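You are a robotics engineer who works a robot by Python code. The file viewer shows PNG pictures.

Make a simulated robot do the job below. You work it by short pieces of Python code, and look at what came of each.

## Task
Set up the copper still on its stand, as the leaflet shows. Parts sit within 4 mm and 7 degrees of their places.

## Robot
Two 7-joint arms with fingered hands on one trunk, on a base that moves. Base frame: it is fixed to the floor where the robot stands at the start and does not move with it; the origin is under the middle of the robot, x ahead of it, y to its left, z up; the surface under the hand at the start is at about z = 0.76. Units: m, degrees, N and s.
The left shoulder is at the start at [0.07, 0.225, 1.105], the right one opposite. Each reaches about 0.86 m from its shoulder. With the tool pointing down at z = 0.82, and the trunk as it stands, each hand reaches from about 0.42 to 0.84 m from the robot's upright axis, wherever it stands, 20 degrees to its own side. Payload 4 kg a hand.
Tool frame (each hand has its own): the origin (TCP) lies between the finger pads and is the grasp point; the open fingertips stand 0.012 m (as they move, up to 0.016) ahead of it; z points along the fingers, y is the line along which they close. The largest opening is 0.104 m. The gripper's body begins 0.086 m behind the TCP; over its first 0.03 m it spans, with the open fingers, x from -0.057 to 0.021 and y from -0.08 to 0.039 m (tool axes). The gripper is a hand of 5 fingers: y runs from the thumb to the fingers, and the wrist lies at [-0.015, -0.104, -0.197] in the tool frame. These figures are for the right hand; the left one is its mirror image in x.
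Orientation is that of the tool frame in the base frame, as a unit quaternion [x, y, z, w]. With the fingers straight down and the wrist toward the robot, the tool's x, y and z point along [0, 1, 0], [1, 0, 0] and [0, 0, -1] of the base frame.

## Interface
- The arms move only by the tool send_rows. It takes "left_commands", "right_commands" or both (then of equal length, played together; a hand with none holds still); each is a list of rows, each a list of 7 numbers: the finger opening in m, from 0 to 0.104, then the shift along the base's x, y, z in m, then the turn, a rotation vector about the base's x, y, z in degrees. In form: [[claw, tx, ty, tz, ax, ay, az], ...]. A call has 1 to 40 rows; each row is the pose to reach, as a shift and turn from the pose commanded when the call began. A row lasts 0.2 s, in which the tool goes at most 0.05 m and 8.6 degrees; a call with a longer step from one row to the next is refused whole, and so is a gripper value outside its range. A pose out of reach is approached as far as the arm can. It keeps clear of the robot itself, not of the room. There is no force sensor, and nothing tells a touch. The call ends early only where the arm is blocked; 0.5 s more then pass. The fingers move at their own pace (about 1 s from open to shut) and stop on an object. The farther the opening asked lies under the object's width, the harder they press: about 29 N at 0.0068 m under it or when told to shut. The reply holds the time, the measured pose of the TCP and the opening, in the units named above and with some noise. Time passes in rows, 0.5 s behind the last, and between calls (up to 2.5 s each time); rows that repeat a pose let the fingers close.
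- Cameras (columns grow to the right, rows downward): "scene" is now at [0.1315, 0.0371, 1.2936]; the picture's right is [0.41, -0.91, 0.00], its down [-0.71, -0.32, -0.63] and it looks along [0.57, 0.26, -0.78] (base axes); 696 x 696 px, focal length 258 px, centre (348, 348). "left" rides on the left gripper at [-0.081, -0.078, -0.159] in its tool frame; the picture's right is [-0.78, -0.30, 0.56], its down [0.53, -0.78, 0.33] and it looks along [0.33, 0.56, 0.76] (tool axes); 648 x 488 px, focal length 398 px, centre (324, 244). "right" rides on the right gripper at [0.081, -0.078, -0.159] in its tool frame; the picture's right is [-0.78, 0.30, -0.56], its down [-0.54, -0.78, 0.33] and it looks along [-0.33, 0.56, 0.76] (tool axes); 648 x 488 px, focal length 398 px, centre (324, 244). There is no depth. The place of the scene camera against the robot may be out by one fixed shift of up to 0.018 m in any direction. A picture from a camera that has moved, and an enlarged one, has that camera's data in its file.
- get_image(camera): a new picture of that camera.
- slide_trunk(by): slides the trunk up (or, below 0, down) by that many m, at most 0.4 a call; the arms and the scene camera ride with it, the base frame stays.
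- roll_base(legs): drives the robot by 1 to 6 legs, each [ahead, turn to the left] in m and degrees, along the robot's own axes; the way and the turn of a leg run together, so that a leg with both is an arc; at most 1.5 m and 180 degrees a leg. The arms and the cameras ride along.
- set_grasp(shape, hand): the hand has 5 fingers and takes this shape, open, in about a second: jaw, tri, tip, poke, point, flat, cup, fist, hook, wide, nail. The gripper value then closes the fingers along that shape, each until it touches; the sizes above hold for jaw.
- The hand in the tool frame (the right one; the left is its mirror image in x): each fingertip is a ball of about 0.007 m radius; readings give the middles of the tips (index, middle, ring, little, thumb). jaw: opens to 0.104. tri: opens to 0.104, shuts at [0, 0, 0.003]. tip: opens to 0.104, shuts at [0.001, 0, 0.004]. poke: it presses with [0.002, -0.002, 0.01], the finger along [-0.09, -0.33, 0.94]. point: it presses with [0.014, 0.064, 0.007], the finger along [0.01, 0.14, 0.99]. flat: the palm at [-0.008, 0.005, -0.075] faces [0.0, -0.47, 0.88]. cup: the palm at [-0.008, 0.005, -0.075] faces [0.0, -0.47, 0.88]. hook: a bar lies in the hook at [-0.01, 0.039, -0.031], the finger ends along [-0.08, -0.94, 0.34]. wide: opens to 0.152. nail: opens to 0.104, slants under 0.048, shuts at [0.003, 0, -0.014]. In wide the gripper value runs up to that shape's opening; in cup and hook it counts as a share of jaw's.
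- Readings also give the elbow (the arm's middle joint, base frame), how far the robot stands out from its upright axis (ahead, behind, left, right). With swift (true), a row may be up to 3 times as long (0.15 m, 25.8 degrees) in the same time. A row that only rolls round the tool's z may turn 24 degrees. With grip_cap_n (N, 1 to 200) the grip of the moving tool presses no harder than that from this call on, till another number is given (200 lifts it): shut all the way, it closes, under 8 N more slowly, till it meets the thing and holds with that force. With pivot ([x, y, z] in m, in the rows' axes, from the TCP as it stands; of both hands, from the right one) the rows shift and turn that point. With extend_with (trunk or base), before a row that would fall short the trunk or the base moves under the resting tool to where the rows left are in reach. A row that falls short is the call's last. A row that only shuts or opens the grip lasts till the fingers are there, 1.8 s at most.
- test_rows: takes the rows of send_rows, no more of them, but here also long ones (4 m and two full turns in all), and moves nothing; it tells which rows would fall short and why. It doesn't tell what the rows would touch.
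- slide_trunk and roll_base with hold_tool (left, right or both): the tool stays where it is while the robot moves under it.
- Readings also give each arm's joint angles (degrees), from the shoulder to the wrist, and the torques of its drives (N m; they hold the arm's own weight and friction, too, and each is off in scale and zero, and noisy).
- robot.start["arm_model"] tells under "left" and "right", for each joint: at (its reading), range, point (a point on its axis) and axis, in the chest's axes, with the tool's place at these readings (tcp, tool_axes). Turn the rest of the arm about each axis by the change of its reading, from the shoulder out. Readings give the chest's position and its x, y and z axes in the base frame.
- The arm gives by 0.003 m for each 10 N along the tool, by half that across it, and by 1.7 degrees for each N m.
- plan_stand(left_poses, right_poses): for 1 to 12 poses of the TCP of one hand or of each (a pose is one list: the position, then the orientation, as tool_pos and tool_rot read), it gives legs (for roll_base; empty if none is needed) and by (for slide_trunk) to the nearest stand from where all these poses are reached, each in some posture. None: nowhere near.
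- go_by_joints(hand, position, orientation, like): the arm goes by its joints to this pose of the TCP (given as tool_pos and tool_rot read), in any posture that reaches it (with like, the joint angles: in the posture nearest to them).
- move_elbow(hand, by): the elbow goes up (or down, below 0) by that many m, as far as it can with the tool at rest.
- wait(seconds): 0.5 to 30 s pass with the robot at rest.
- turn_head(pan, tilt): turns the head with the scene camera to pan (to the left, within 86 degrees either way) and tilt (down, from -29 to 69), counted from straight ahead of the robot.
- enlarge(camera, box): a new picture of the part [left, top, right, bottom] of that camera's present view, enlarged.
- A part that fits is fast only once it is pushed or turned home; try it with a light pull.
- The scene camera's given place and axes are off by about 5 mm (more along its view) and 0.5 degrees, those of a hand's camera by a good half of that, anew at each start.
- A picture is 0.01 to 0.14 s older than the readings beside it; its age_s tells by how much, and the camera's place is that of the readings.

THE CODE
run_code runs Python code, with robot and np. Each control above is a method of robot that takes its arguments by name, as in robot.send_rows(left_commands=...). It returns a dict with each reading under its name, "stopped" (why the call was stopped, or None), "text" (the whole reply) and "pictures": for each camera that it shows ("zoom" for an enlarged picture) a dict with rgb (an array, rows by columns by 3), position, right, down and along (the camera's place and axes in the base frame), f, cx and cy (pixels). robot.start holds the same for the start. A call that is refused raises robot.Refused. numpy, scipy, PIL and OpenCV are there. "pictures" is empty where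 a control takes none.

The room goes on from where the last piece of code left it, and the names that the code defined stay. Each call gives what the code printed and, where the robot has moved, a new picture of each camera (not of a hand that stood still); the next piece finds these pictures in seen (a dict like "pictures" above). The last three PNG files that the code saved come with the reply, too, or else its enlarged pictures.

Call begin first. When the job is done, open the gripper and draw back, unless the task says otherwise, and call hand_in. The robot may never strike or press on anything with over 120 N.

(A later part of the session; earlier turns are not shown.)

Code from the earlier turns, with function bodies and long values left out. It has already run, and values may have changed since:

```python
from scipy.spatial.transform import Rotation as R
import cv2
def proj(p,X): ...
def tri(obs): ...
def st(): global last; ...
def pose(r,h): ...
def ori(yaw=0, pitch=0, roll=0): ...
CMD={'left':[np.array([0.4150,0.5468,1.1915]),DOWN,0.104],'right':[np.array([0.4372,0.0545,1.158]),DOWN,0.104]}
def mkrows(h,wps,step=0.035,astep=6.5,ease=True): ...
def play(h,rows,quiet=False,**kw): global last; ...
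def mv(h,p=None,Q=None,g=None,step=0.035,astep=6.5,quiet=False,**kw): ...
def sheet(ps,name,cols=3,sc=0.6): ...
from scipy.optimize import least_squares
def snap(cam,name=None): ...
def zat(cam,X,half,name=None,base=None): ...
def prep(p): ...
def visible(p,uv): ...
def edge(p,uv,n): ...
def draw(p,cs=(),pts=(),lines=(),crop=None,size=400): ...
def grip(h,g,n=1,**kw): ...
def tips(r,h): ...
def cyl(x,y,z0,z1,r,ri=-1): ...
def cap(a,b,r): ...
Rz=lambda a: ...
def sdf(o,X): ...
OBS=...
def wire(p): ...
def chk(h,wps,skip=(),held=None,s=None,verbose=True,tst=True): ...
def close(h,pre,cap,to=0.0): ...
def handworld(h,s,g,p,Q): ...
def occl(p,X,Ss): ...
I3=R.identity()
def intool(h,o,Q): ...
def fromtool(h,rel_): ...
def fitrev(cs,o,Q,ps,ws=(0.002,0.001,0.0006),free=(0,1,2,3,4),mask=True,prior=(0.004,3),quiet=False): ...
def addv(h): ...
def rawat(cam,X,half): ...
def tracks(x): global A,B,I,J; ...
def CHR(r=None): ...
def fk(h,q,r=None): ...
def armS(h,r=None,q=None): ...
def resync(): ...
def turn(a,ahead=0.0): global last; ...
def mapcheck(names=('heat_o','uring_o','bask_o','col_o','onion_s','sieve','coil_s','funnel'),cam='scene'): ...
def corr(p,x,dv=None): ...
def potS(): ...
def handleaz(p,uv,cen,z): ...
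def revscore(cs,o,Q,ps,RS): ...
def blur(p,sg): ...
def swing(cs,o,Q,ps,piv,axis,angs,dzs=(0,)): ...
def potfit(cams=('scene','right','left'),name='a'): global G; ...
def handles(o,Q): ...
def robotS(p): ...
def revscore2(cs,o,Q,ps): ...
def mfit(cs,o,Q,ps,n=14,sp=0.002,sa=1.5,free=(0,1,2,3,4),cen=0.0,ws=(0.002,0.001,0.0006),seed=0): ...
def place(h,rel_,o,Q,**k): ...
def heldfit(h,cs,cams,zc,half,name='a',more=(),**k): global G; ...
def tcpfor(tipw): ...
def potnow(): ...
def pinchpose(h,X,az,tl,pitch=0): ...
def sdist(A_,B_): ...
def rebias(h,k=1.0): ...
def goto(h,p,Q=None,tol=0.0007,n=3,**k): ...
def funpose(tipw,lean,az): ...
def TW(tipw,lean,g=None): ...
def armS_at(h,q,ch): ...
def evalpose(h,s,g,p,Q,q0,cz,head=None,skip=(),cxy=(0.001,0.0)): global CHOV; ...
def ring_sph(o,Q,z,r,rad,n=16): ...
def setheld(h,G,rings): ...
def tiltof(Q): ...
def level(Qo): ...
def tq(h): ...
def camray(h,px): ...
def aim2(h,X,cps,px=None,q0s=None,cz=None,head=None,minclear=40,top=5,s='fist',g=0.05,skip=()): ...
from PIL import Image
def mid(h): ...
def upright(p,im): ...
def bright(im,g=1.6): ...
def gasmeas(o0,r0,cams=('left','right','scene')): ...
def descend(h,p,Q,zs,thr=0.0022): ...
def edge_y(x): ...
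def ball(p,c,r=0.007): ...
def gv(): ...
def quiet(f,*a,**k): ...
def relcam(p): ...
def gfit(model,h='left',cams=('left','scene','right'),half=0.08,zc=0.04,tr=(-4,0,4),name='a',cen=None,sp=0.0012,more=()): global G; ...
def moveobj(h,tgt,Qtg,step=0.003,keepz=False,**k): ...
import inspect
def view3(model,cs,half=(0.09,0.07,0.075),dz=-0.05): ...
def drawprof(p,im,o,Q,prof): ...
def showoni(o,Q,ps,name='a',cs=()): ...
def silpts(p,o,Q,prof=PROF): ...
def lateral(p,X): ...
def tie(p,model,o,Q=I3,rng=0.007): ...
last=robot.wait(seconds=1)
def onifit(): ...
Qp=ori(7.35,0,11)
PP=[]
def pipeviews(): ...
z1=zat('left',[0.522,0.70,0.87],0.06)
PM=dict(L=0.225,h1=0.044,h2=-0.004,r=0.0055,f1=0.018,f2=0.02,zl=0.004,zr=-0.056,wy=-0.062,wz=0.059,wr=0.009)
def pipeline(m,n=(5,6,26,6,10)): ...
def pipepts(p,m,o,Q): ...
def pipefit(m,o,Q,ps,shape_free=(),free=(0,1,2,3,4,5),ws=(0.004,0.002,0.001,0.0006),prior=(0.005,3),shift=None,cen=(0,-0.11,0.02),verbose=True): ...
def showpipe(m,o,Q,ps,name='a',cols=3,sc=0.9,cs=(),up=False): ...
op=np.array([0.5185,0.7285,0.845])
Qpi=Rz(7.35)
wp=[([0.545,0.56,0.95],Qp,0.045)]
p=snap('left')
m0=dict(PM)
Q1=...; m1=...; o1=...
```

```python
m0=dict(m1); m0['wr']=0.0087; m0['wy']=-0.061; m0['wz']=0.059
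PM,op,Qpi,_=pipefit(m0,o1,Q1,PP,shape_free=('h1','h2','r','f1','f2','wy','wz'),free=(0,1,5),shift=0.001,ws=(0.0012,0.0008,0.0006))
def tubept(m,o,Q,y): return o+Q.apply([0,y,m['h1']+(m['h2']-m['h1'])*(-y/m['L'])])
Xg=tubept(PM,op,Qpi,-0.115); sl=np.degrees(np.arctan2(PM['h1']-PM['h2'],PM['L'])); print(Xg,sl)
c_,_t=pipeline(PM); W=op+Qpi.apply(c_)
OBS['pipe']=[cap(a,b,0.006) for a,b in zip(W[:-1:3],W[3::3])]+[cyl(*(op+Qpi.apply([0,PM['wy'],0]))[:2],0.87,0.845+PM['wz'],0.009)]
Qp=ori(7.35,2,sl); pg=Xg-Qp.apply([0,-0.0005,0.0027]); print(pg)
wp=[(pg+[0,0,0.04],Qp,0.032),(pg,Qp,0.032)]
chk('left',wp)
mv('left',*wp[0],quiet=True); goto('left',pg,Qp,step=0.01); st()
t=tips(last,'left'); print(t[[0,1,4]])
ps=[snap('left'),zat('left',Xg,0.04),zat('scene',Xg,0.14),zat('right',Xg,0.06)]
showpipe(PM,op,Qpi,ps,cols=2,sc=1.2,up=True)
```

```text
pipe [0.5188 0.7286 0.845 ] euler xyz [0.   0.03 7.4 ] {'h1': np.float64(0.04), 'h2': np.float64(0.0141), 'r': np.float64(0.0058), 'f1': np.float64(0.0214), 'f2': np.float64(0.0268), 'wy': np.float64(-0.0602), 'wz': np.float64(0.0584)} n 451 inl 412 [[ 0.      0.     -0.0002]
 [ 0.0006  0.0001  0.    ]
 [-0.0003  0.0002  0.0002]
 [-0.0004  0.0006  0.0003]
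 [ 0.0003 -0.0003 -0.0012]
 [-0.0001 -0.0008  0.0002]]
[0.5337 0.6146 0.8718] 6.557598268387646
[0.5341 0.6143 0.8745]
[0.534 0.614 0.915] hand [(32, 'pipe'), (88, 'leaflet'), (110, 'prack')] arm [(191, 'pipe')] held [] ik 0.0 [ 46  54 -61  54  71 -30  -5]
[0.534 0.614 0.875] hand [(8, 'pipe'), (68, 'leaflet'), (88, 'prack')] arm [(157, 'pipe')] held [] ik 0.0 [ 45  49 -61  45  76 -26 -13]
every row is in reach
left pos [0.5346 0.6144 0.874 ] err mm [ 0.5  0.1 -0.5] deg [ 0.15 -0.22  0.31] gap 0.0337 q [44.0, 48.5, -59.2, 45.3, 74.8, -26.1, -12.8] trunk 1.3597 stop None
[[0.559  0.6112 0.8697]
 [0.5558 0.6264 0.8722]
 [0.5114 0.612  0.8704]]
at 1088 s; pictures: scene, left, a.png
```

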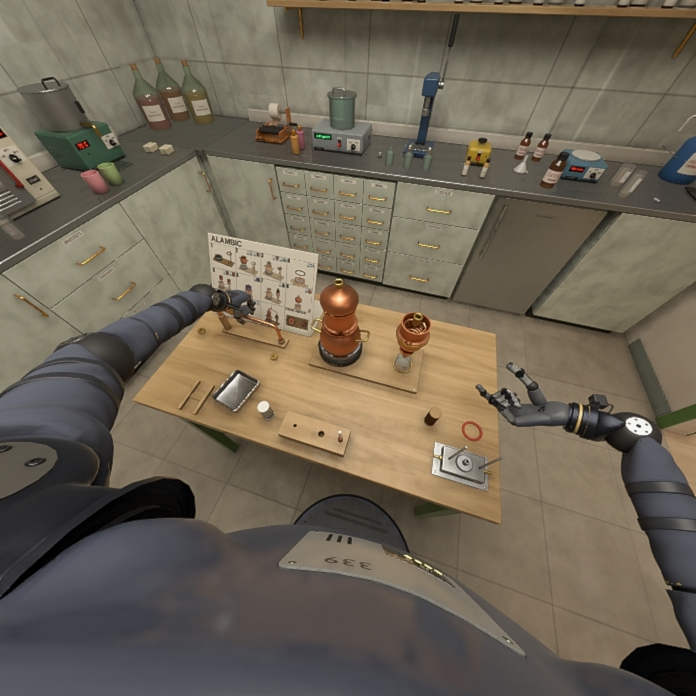

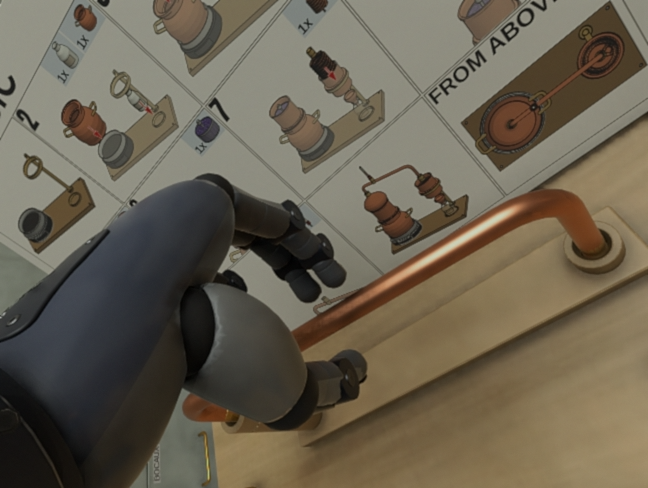

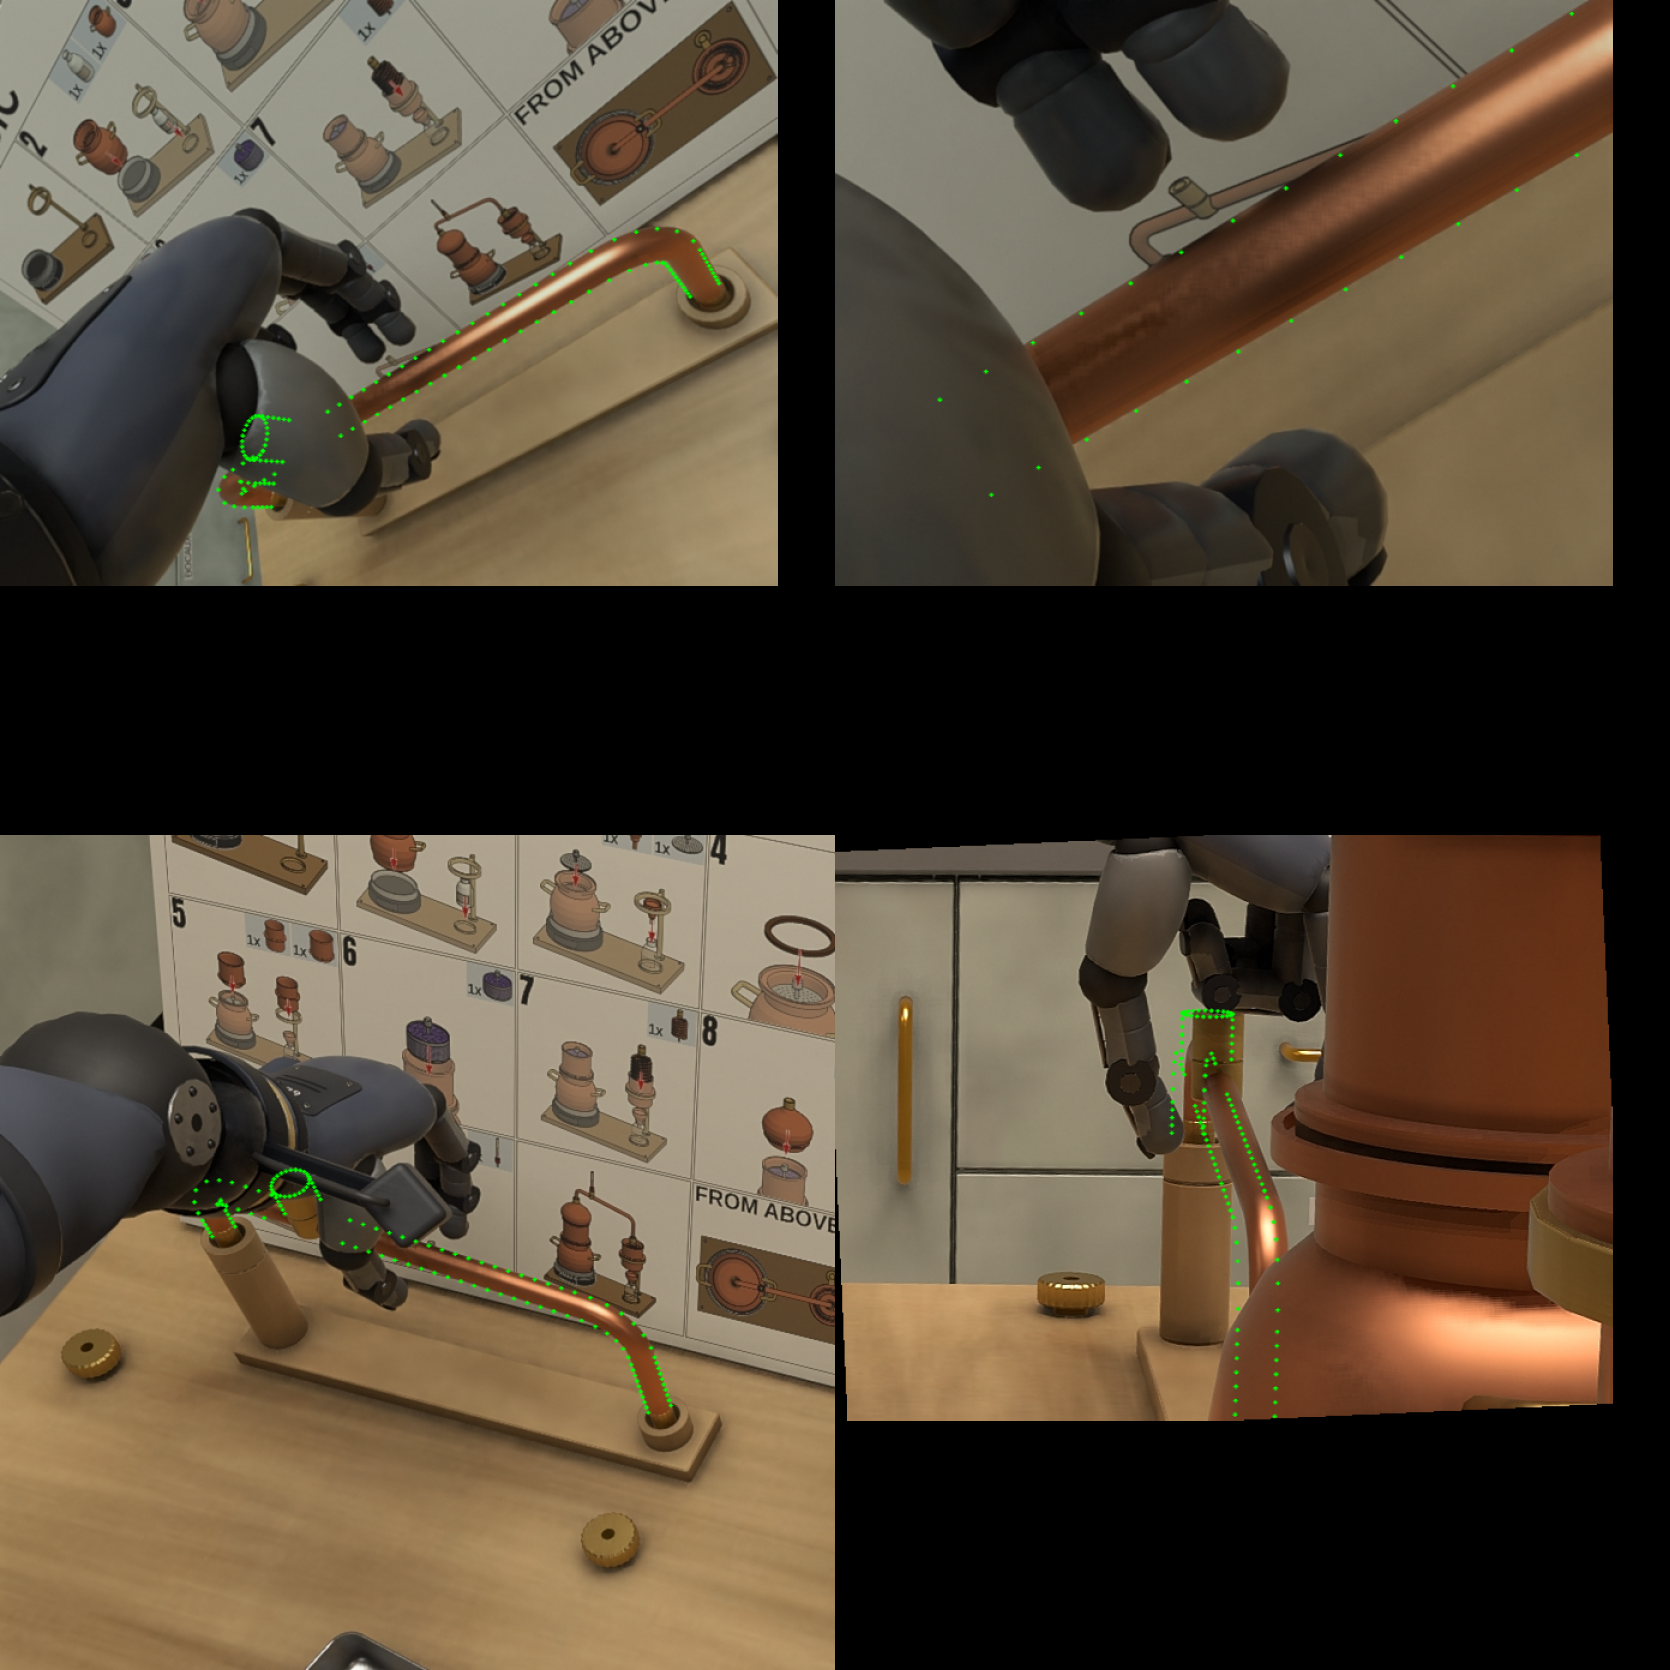

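```python
pr=zat('right',Xg,0.04)
_,o2,Q2,_=pipefit(PM,op+[0.003,0,0],Qpi,[pr],free=(0,2),ws=(0.002,0.001,0.0006))
pr2=dict(pr); pr2['position']=pr['position']-(o2-op)
im=draw(pr2); X,T,ok=pipepts(pr2,PM,op,Qpi)
for q in proj(pr2,X[ok]): cv2.circle(im,(int((q[0]-.5)*16),int((q[1]-.5)*16)),12,(0,255,0),-1,cv2.LINE_AA,4)
im=bright(im,1.4)
for T_ in tips(last,'left'):
    u=proj(pr2,T_); d=(T_-pr2['position'])@pr2['along']; cv2.circle(im,(int((u[0]-.5)*16),int((u[1]-.5)*16)),int(16*0.007*pr2['f']/d),(255,0,255),1,cv2.LINE_AA,4)
cr=np.array(Image.fromarray(upright(pr,im)).crop((170,70,470,370)).resize((1050,1050),Image.BICUBIC)); Image.fromarray(cr).save('a.png')
S=handworld('left','tri',0.03,*pose(last,'left')); print('well clearance',(sdf(OBS['pipe'][-1],S[:,:3])-S[:,3]).min())
_,o3,Q3,_=pipefit(PM,op,Qpi,ps[:2],free=(0,1,2,5),ws=(0.002,0.001,0.0006),prior=(0.01,3))
print(tubept(PM,o3,Q3,-0.115))
```

```text
pipe [0.5226 0.7286 0.8454] euler xyz [0.   0.03 7.4 ] {} n 87 inl 74 
well clearance 0.008039536537432583
pipe [0.519  0.7276 0.8457] euler xyz [0.   0.03 7.35] {} n 82 inl 81 
[0.5337 0.6136 0.8725]
at 1088 s; pictures: a.png
```

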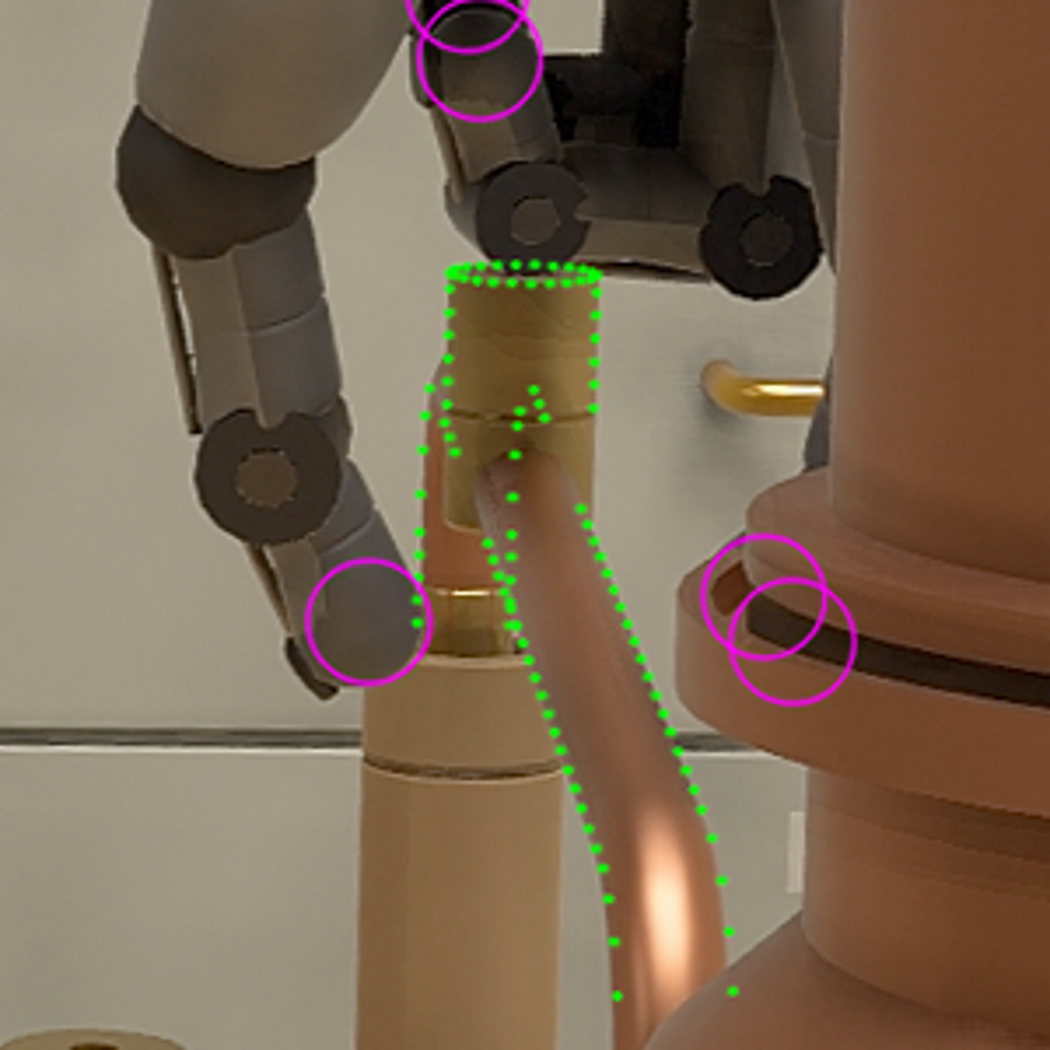

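```python
Xg=tubept(PM,op,Qpi,-0.117); pg=Xg-Qp.apply([0,-0.0003,0.0030])
goto('left',pg,Qp,step=0.003,g=0.022)
close('left',0.016,12)
G=intool('left',op,Qpi); print(G[0])
def pipenow(cams=('left','scene'),name='a',half={'left':0.2,'scene':0.14,'right':0.12},upd=True,shift=None):
    global G
    oo,QQ=fromtool('left',G); c=oo+QQ.apply([0,-0.115,0.0])
    ps=[snap('left') if k=='left' else zat(k,c,half[k]) for k in cams]
    _,o2,Q2,n=pipefit(PM,oo,QQ,ps,ws=(0.003,0.0015,0.001,0.0006),prior=(0.003,2),shift=shift)
    G2=intool('left',o2,Q2); print('grasp point in tool',G2[0]+G2[1].apply(tubept(PM,np.zeros(3),I3,-0.117)),'change',(G2[1]*G[1].inv()).as_rotvec(degrees=True).round(2))
    if upd: G=G2
    showpipe(PM,o2,Q2,ps,name,cols=len(ps),sc=1.1 if len(ps)<3 else 0.9,up=True); return o2,Q2,ps
t0=tq('left'); p0=CMD['left'][0].copy()
mv('left',p0+[0,0,0.009],step=0.003); st(); print(tq('left')-t0,last['left_fingertips'])
o2,Q2,ps=pipenow()
```

```text
left pos [0.5329 0.6128 0.8752] err mm [-1.3  0.5  0.6] deg [ 0.15 -0.22  0.31] gap 0.0238 q [43.7, 49.1, -59.4, 46.6, 73.5, -26.1, -10.9] trunk 1.3597 stop None
left pos [0.5329 0.6129 0.875 ] err mm [-1.3  0.6  0.4] deg [ 0.15 -0.22  0.31] gap 0.0145 q [43.8, 49.0, -59.4, 46.5, 73.6, -26.1, -11.1] trunk 1.3597 stop None
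[[-0.0085, 0.0118, 0.0022], [0.008, 0.0122, 0.0024], [0.0246, -0.0053, -0.0656], [0.0366, -0.0049, -0.0699], [-0.0011, -0.0095, 0.0014]]
[ 0.1123 -0.0002  0.0434]
left pos [0.5337 0.6122 0.8843] err mm [-0.5 -0.1  0.7] deg [ 0.15 -0.22  0.31] gap 0.0138 q [44.0, 50.3, -59.5, 48.7, 72.1, -27.1, -8.9] trunk 1.3597 stop None
[ 1.1   0.33  0.95 -0.06 -0.01  0.39 -0.02] [[-0.0085, 0.0118, 0.0022], [0.008, 0.0122, 0.0024], [0.0246, -0.0053, -0.0656], [0.0366, -0.0049, -0.0699], [-0.0011, -0.0095, 0.0014]]
pipe [0.5176 0.7277 0.8528] euler xyz [-0.89 -0.53  8.01] {} n 110 inl 105 
grasp point in tool [-0.0004 -0.0004  0.0032] change [-0.48 -0.87 -0.7 ]
at 1095 s; pictures: scene, left, a.png
```

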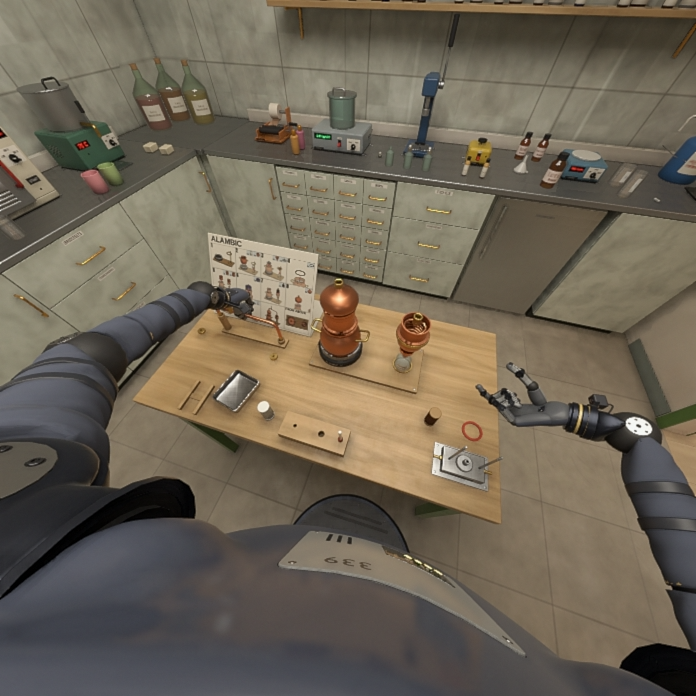

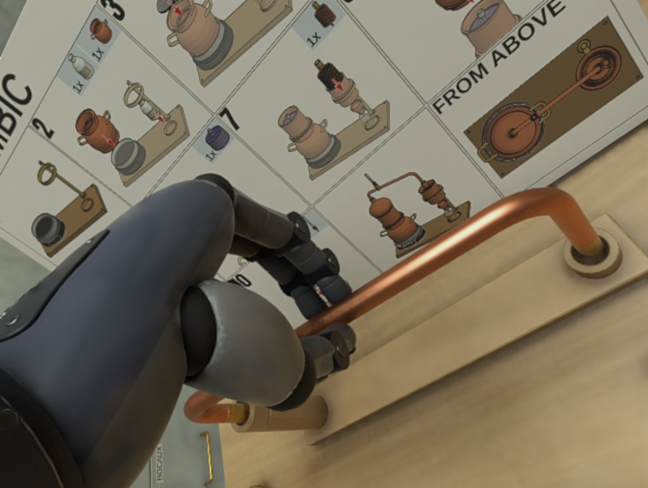

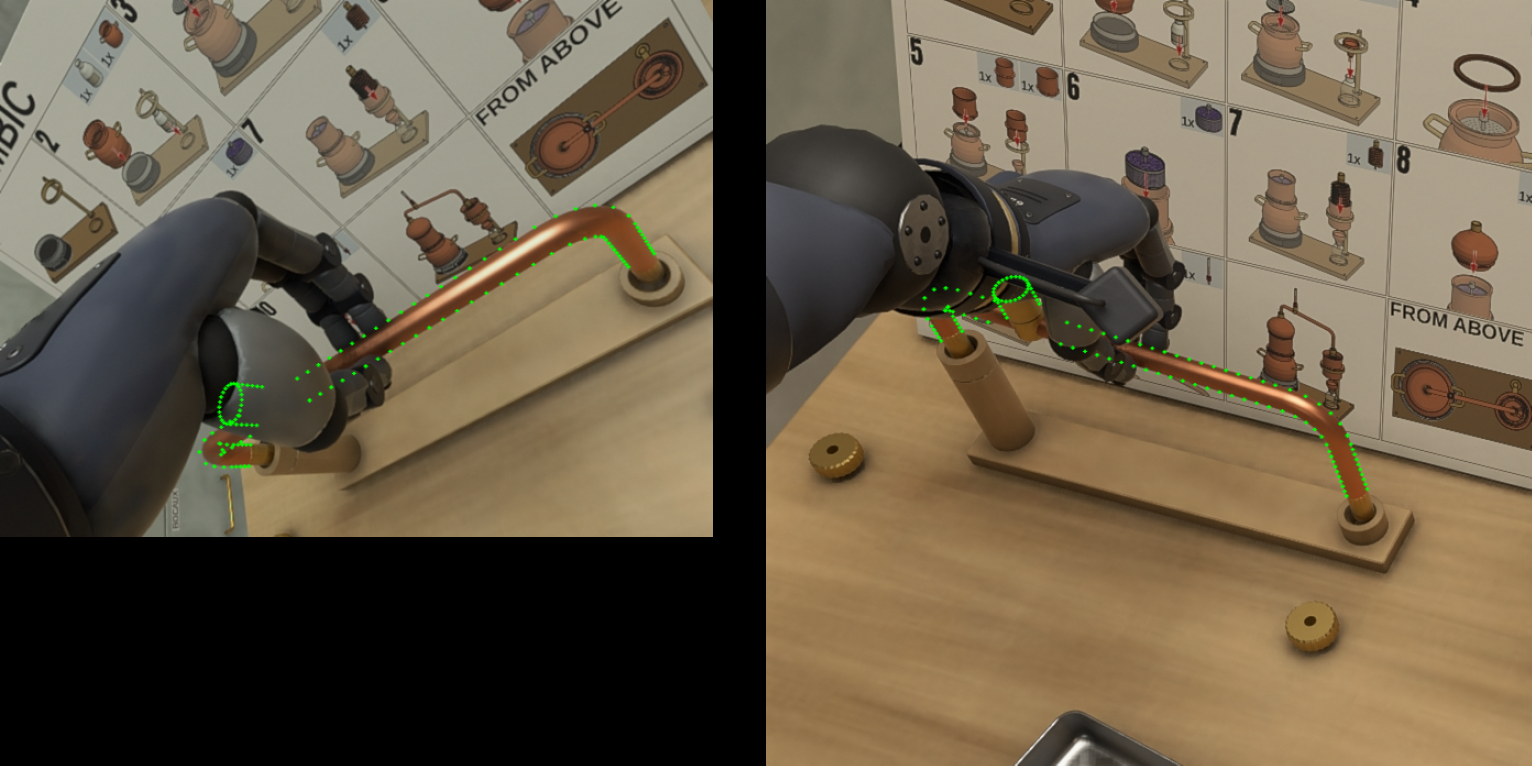

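```python
last=robot.wait(seconds=4); print(last['left_fingertips'],last['left_finger_gap'])
o2,Q2,ps=pipenow()
z=zat('left',Xg+[0,0,0.009],0.035); sheet([bright(z['rgb'],1.5)],'b',cols=1,sc=1.3)
```

```text
[[-0.0076, 0.0119, 0.0042], [0.0086, 0.012, 0.0042], [0.0253, -0.0039, -0.0666], [0.0375, -0.0046, -0.0715], [0.0, -0.0105, 0.0018]] 0.0104
pipe [0.5179 0.7279 0.8512] euler xyz [-1.14 -0.63  7.85] {} n 113 inl 103 
grasp point in tool [-0.0002 -0.0003  0.0044] change [-0.12 -0.25  0.14]
at 1099 s; pictures: scene, left, a.png, b.png
```

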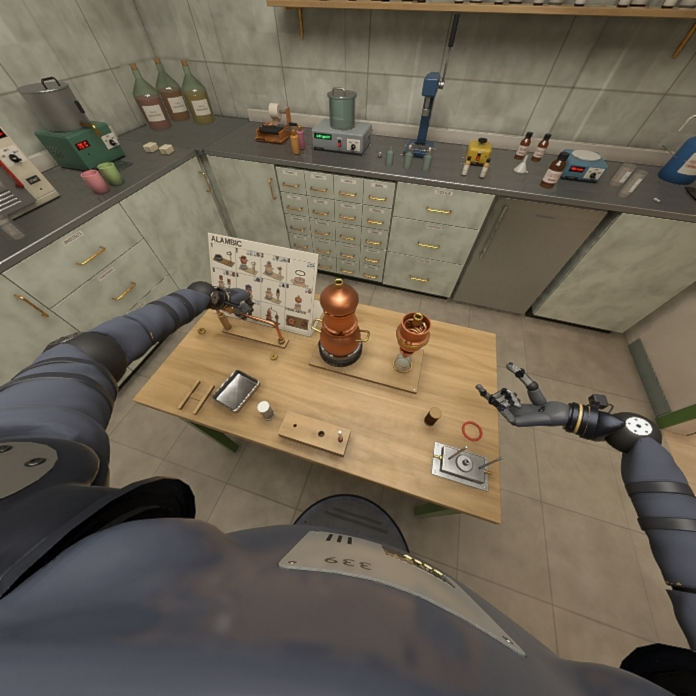

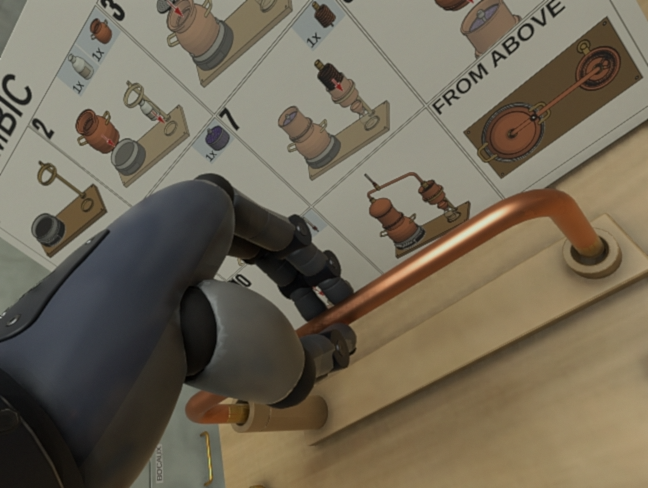

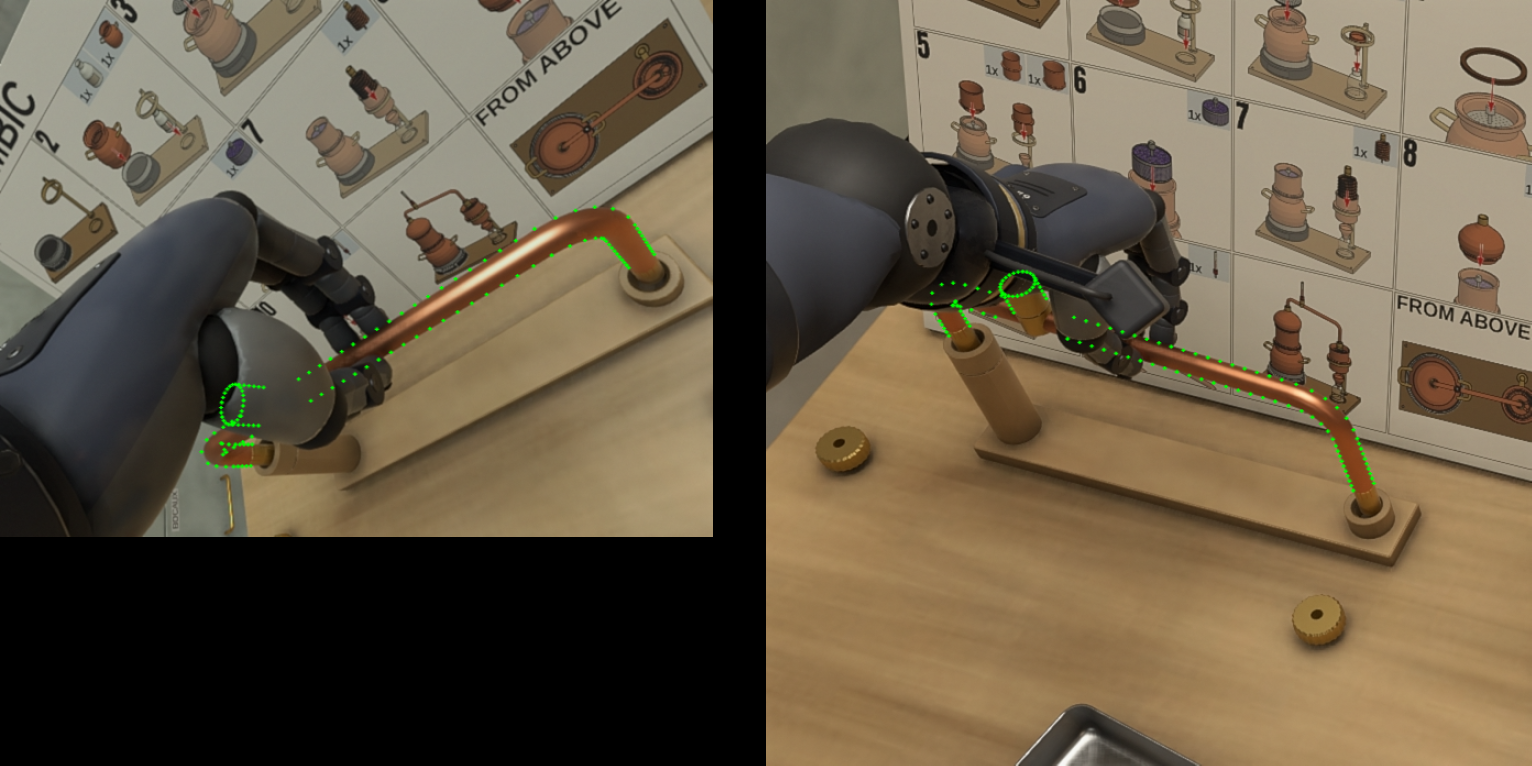

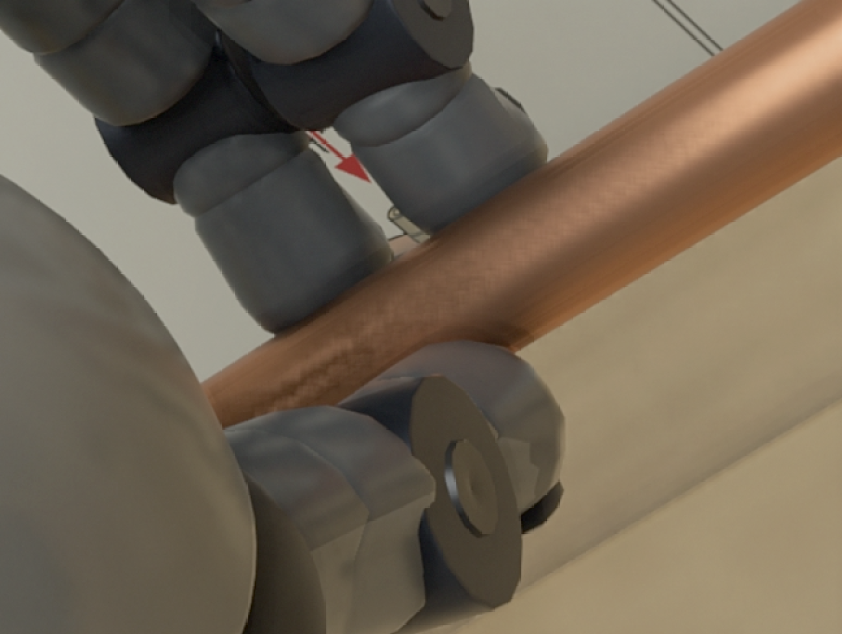

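```python
mv('left',p0+[0,0,0.001],step=0.003); 
grip('left',0.016,n=1,grip_cap_n=3); grip('left',0.022,n=2); st()
oo=op.copy(); ps=[snap('left'),zat('scene',Xg,0.14)]
_,o3,Q3,_=pipefit(PM,op,Qpi,ps,free=(0,1,2,4,5),ws=(0.003,0.0015,0.001,0.0006),prior=(0.003,2))
Xg2=tubept(PM,o3,Q3,-0.117); print(Xg2)
Qp=ori(7.0,3.5,sl)
pg=np.r_[Xg2[:2],Xg[2]]-Qp.apply([0,0.0002,0.0002]); print(pg)
goto('left',pg,Qp,step=0.003,astep=1)
close('left',0.015,12); last=robot.wait(seconds=1)
G=intool('left',o3,Q3); p0=CMD['left'][0].copy()
mv('left',p0+[0,0,0.009],step=0.003); st(); print(last['left_fingertips'])
o2,Q2,ps=pipenow()
last=robot.wait(seconds=4); print(last['left_fingertips'],last['left_finger_gap'])
o2,Q2,ps=pipenow()
```

```text
left pos [0.5337 0.6112 0.877 ] err mm [-0.5 -1.1  1.4] deg [ 0.14 -0.06  0.32] gap 0.0104 q [43.6, 49.3, -59.3, 47.3, 72.9, -26.2, -10.2] trunk 1.3597 stop None
pipe [0.5179 0.7274 0.8456] euler xyz [-0.06 -0.44  7.89] {} n 111 inl 93 
[0.5338 0.6115 0.8723]
[0.5336 0.6114 0.8718]
left pos [0.534  0.6114 0.8715] err mm [ 0.4 -0.  -0.3] deg [ 0.22 -0.16  0.26] gap 0.0203 q [43.4, 49.7, -61.3, 47.3, 75.5, -23.3, -11.5] trunk 1.3593 stop None
left pos [0.5342 0.6117 0.8715] err mm [ 0.6  0.3 -0.3] deg [ 0.22 -0.16  0.26] gap 0.0033 q [43.4, 49.7, -61.3, 47.3, 75.5, -23.3, -11.5] trunk 1.3593 stop None
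[[-0.0078, 0.0082, 0.004], [0.0093, 0.0052, 0.0032], [0.0255, -0.0063, -0.0571], [0.0359, -0.0082, -0.0627], [-0.0015, -0.0056, 0.0016]]
left pos [0.5341 0.6096 0.8822] err mm [ 0.5 -1.8  1.4] deg [ 0.22 -0.16  0.26] gap 0.002 q [43.8, 51.1, -61.4, 49.9, 73.3, -24.3, -8.4] trunk 1.3593 stop None
[[-0.0078, 0.0078, 0.0029], [0.0101, 0.0029, 0.0022], [0.0246, -0.0042, -0.0649], [0.0366, -0.006, -0.0703], [-0.0011, -0.002, 0.0013]]
pipe [0.5166 0.7264 0.8607] euler xyz [0.91 1.44 7.49] {} n 61 inl 51 
grasp point in tool [ 0.0008 -0.0011 -0.0033] change [1.82 0.92 0.69]
[[-0.0078, 0.0078, 0.0029], [0.0101, 0.0029, 0.0022], [0.0246, -0.0042, -0.0649], [0.0366, -0.006, -0.0703], [-0.0011, -0.002, 0.0013]] 0.002
pipe [0.5231 0.7268 0.8698] euler xyz [ 1.39 -4.57  4.25] {} n 77 inl 67 
grasp point in tool [ 0.0013 -0.0032 -0.0115] change [-6.35  0.17  2.51]
at 1114 s; pictures: scene, left, a.png
```

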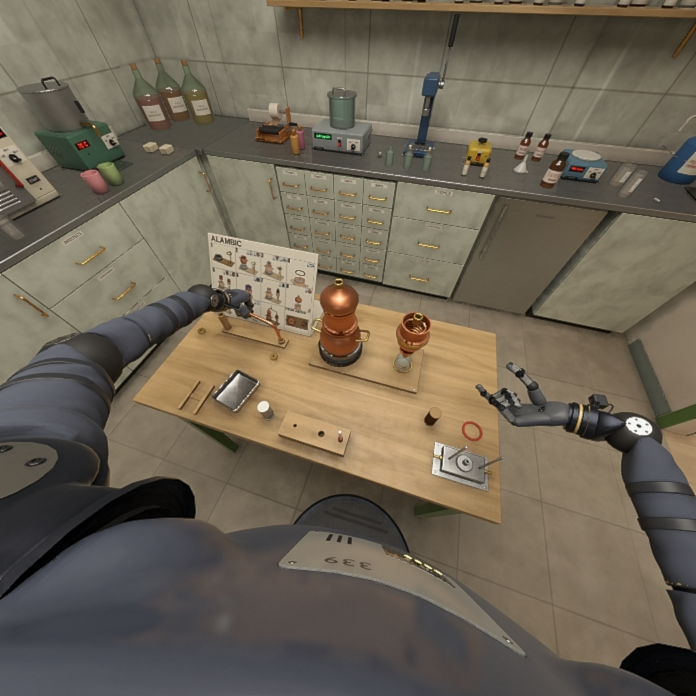

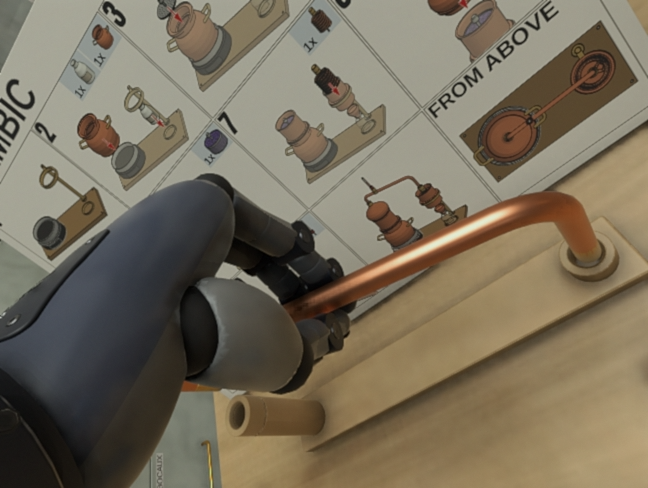

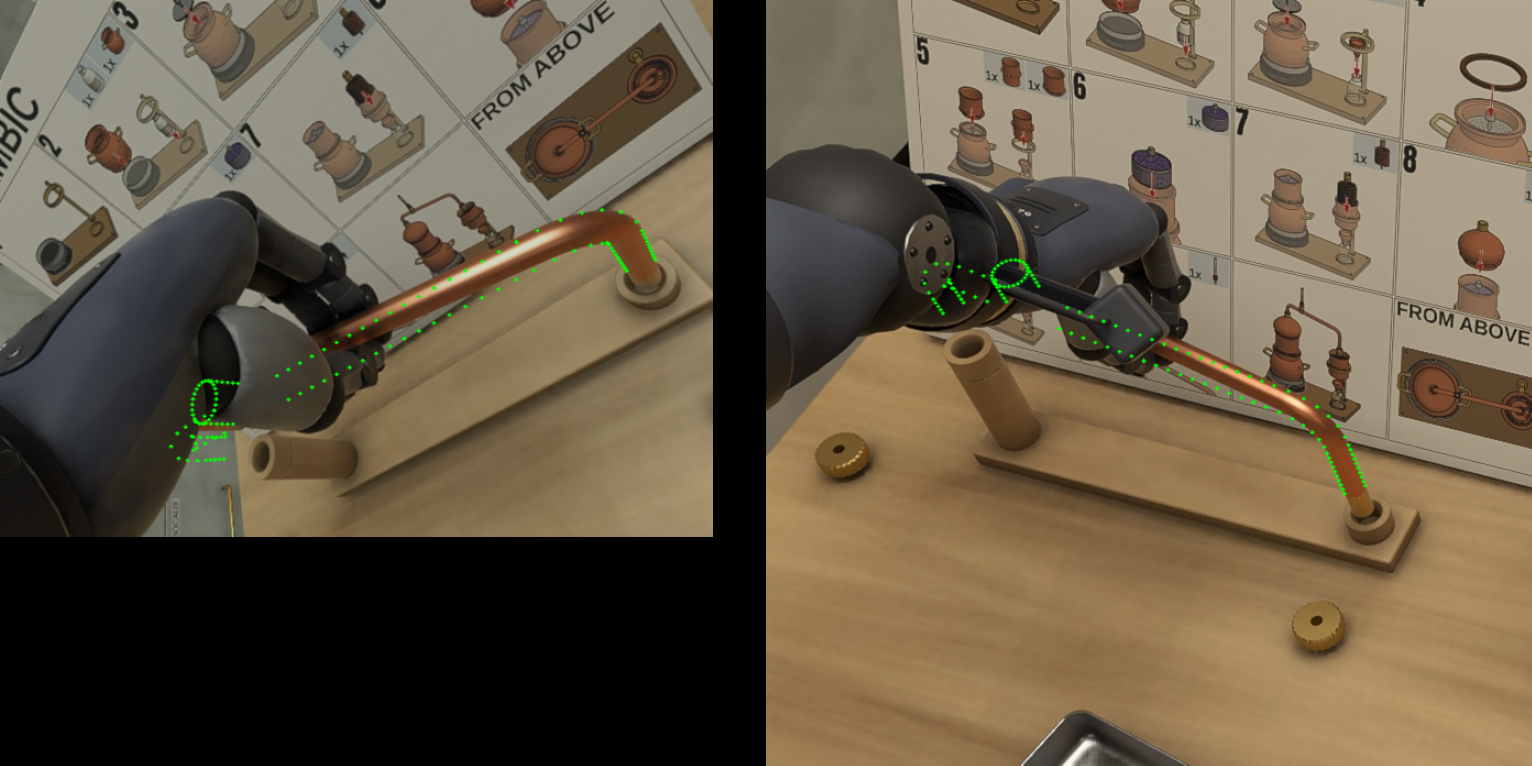

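```python
oo,QQ=fromtool('left',G); c=oo+QQ.apply([0,-0.115,0.0])
ps=[snap('left'),zat('scene',c,0.14),zat('right',c+[0,0,0.03],0.08)]
ps[2]=dict(ps[2]); ps[2]['position']=ps[2]['position']-[0.0038,0,0.0004]
res=[]
piv=np.array([0,-0.225,-0.06]); Xp=oo+QQ.apply(piv)
for rx in (2,5,8,11,14):
    for ry in (-4,0,4):
        for yw in (4,8):
            Qs=R.from_euler('xyz',[rx,ry,yw],degrees=True)
            r_=pipefit(PM,Xp-Qs.apply(piv),Qs,ps,ws=(0.003,0.0015,0.0008),prior=(0.01,5),verbose=False); res.append(r_)
res.sort(key=lambda r:-r[3])
for r_ in res[:5]: print(r_[3],r_[1],r_[2].as_euler('xyz',degrees=True).round(1))
_,o2,Q2,_=res[0]
showpipe(PM,o2,Q2,ps,'a',cols=3,sc=0.9,up=True)
sheet([bright(upright(ps[2],ps[2]['rgb']),1.4)],'b',cols=1,sc=1.8)
```

```text
89 [0.524  0.727  0.8696] [ 1.2 -4.5  4. ]
86 [0.5243 0.7208 0.8942] [ 7.1 -5.5  3. ]
85 [0.5085 0.7252 0.8727] [ 1.  -5.9  7.7]
84 [0.5274 0.7265 0.8771] [ 2.2 -5.8  2.7]
82 [0.5339 0.7234 0.885 ] [6.  5.9 4.3]
at 1114 s; pictures: a.png, b.png
```

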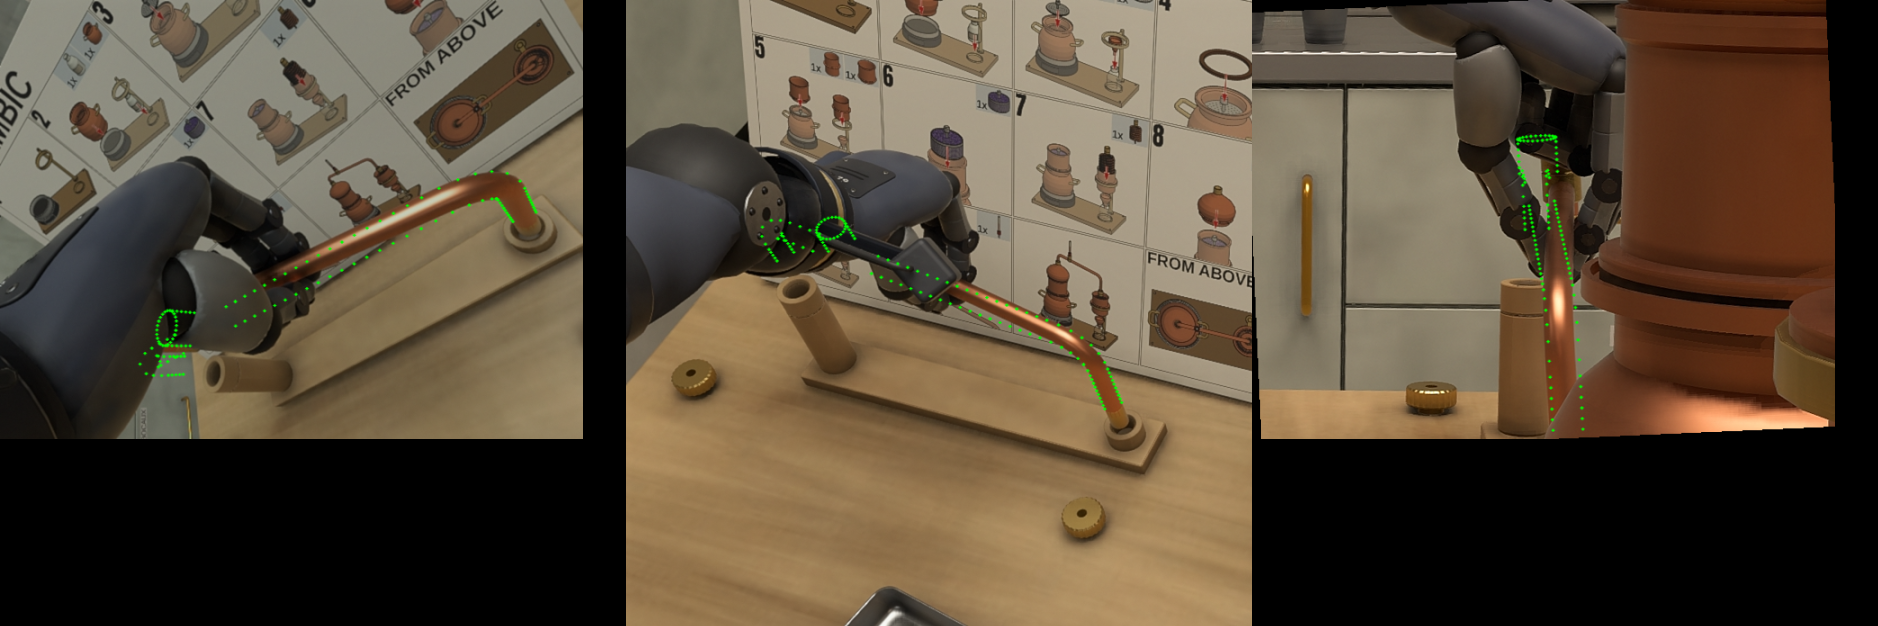

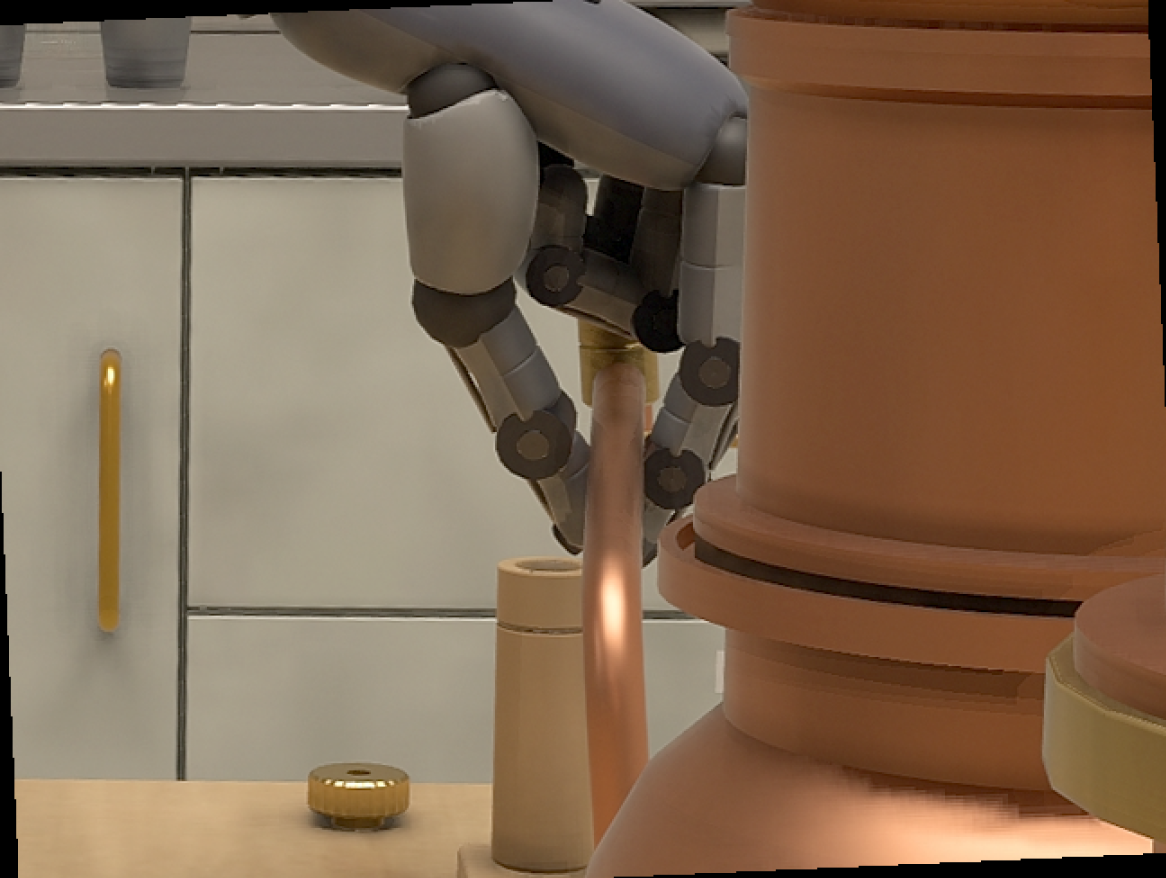

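```python
def pipesearch(ps,Xp,piv,rxs,rys,yws,top=5):
    res=[]
    for rx in rxs:
        for ry in rys:
            for yw in yws:
                Qs=R.from_euler('xyz',[rx,ry,yw],degrees=True)
                try: res.append(pipefit(PM,Xp-Qs.apply(piv),Qs,ps,ws=(0.004,0.002,0.0008),prior=(0.01,5),verbose=False))
                except Exception as e: pass
    res.sort(key=lambda r:-r[3])
    for r_ in res[:top]: print(r_[3],r_[1],r_[2].as_euler('xyz',degrees=True).round(1))
    return res[0][1:3]
o2,Q2=pipesearch(ps,Xp,piv,(2,5,8),(-8,-4,0),(-4,-2,0,2))
showpipe(PM,o2,Q2,ps,'a',cols=3,sc=0.9,up=True)
G2=intool('left',o2,Q2); print([ (G2[0]+G2[1].apply(tubept(PM,np.zeros(3),I3,y))).round(4) for y in (-0.137,-0.117,-0.097,-0.077)])
print(o2+Q2.apply([0,-0.225,-0.06]),o2)
```

```text
147 [0.5393 0.7272 0.8734] [ 2.  -6.  -0.3]
147 [0.5396 0.7272 0.8735] [ 2.  -6.1 -0.4]
145 [0.5393 0.7272 0.8732] [ 1.9 -5.9 -0.3]
135 [0.5382 0.7271 0.8735] [ 2.  -5.6  0. ]
134 [0.5381 0.7271 0.8736] [ 2.  -5.6  0.1]
[array([-0.0192,  0.001 , -0.0131]), array([ 0.0008,  0.0033, -0.0136]), array([ 0.0208,  0.0057, -0.014 ]), array([ 0.0407,  0.008 , -0.0145])]
[0.5452 0.5043 0.8061] [0.5393 0.7272 0.8734]
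at 1114 s; pictures: a.png
```

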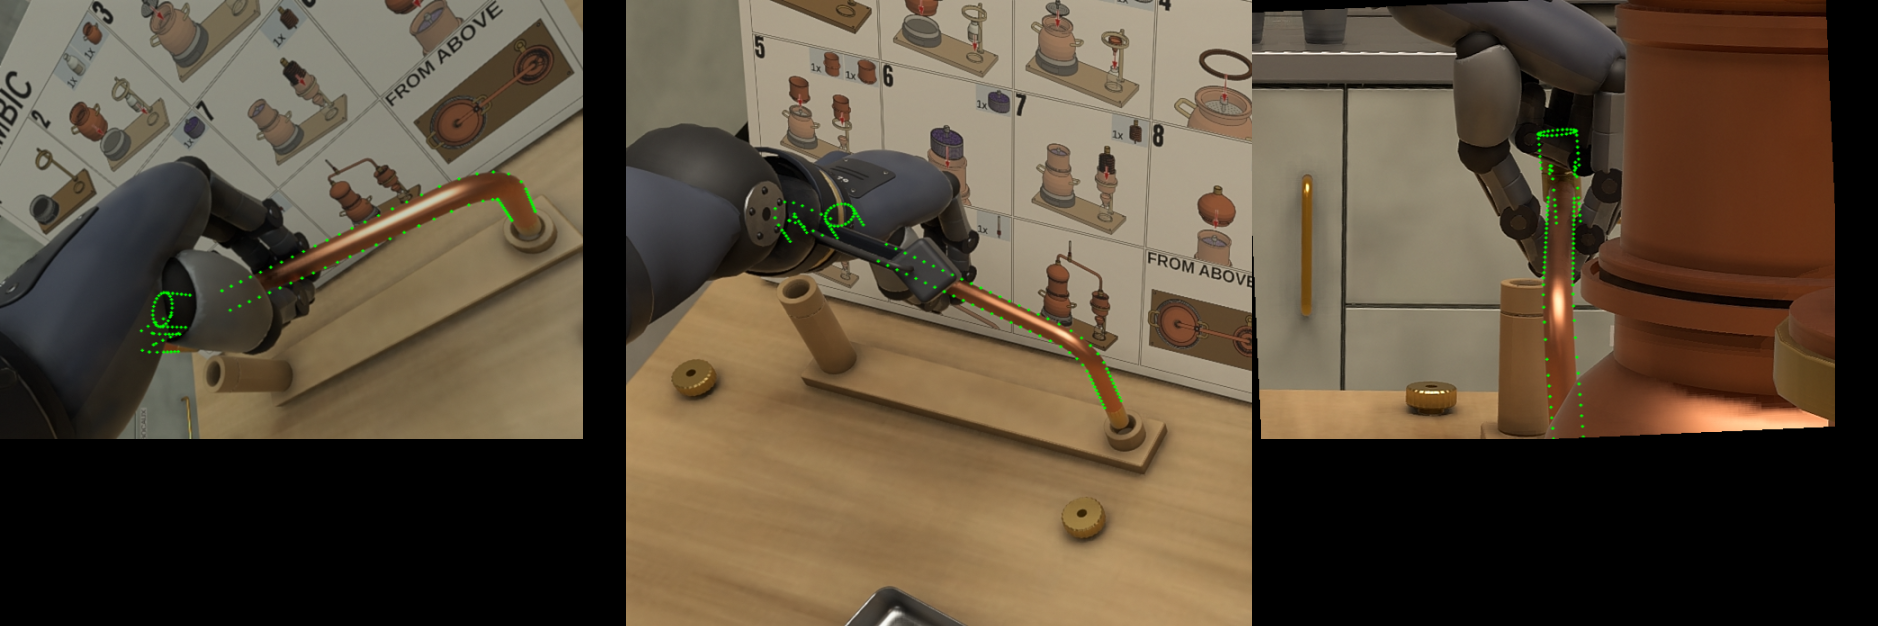

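```python
G=G2
Xt=o2+Q2.apply([0,-0.225,-0.07])
z1=zat('left',Xt,0.04); z2=zat('scene',Xt,0.04); z3=zat('left',pose(last,'left')[0]+[0,0,0.01],0.045)
ims=[draw(z,[[0.5475,0.5052,0.785,0.012]],pts=[o2+Q2.apply([0,-0.225,-0.06]),o2+Q2.apply([0,-0.225,-0.075])]) for z in (z1,z2)]
sheet(ims+[bright(z3['rgb'],1.6)],'a',cols=3,sc=0.95)
```

```text
at 1114 s; pictures: a.png
```

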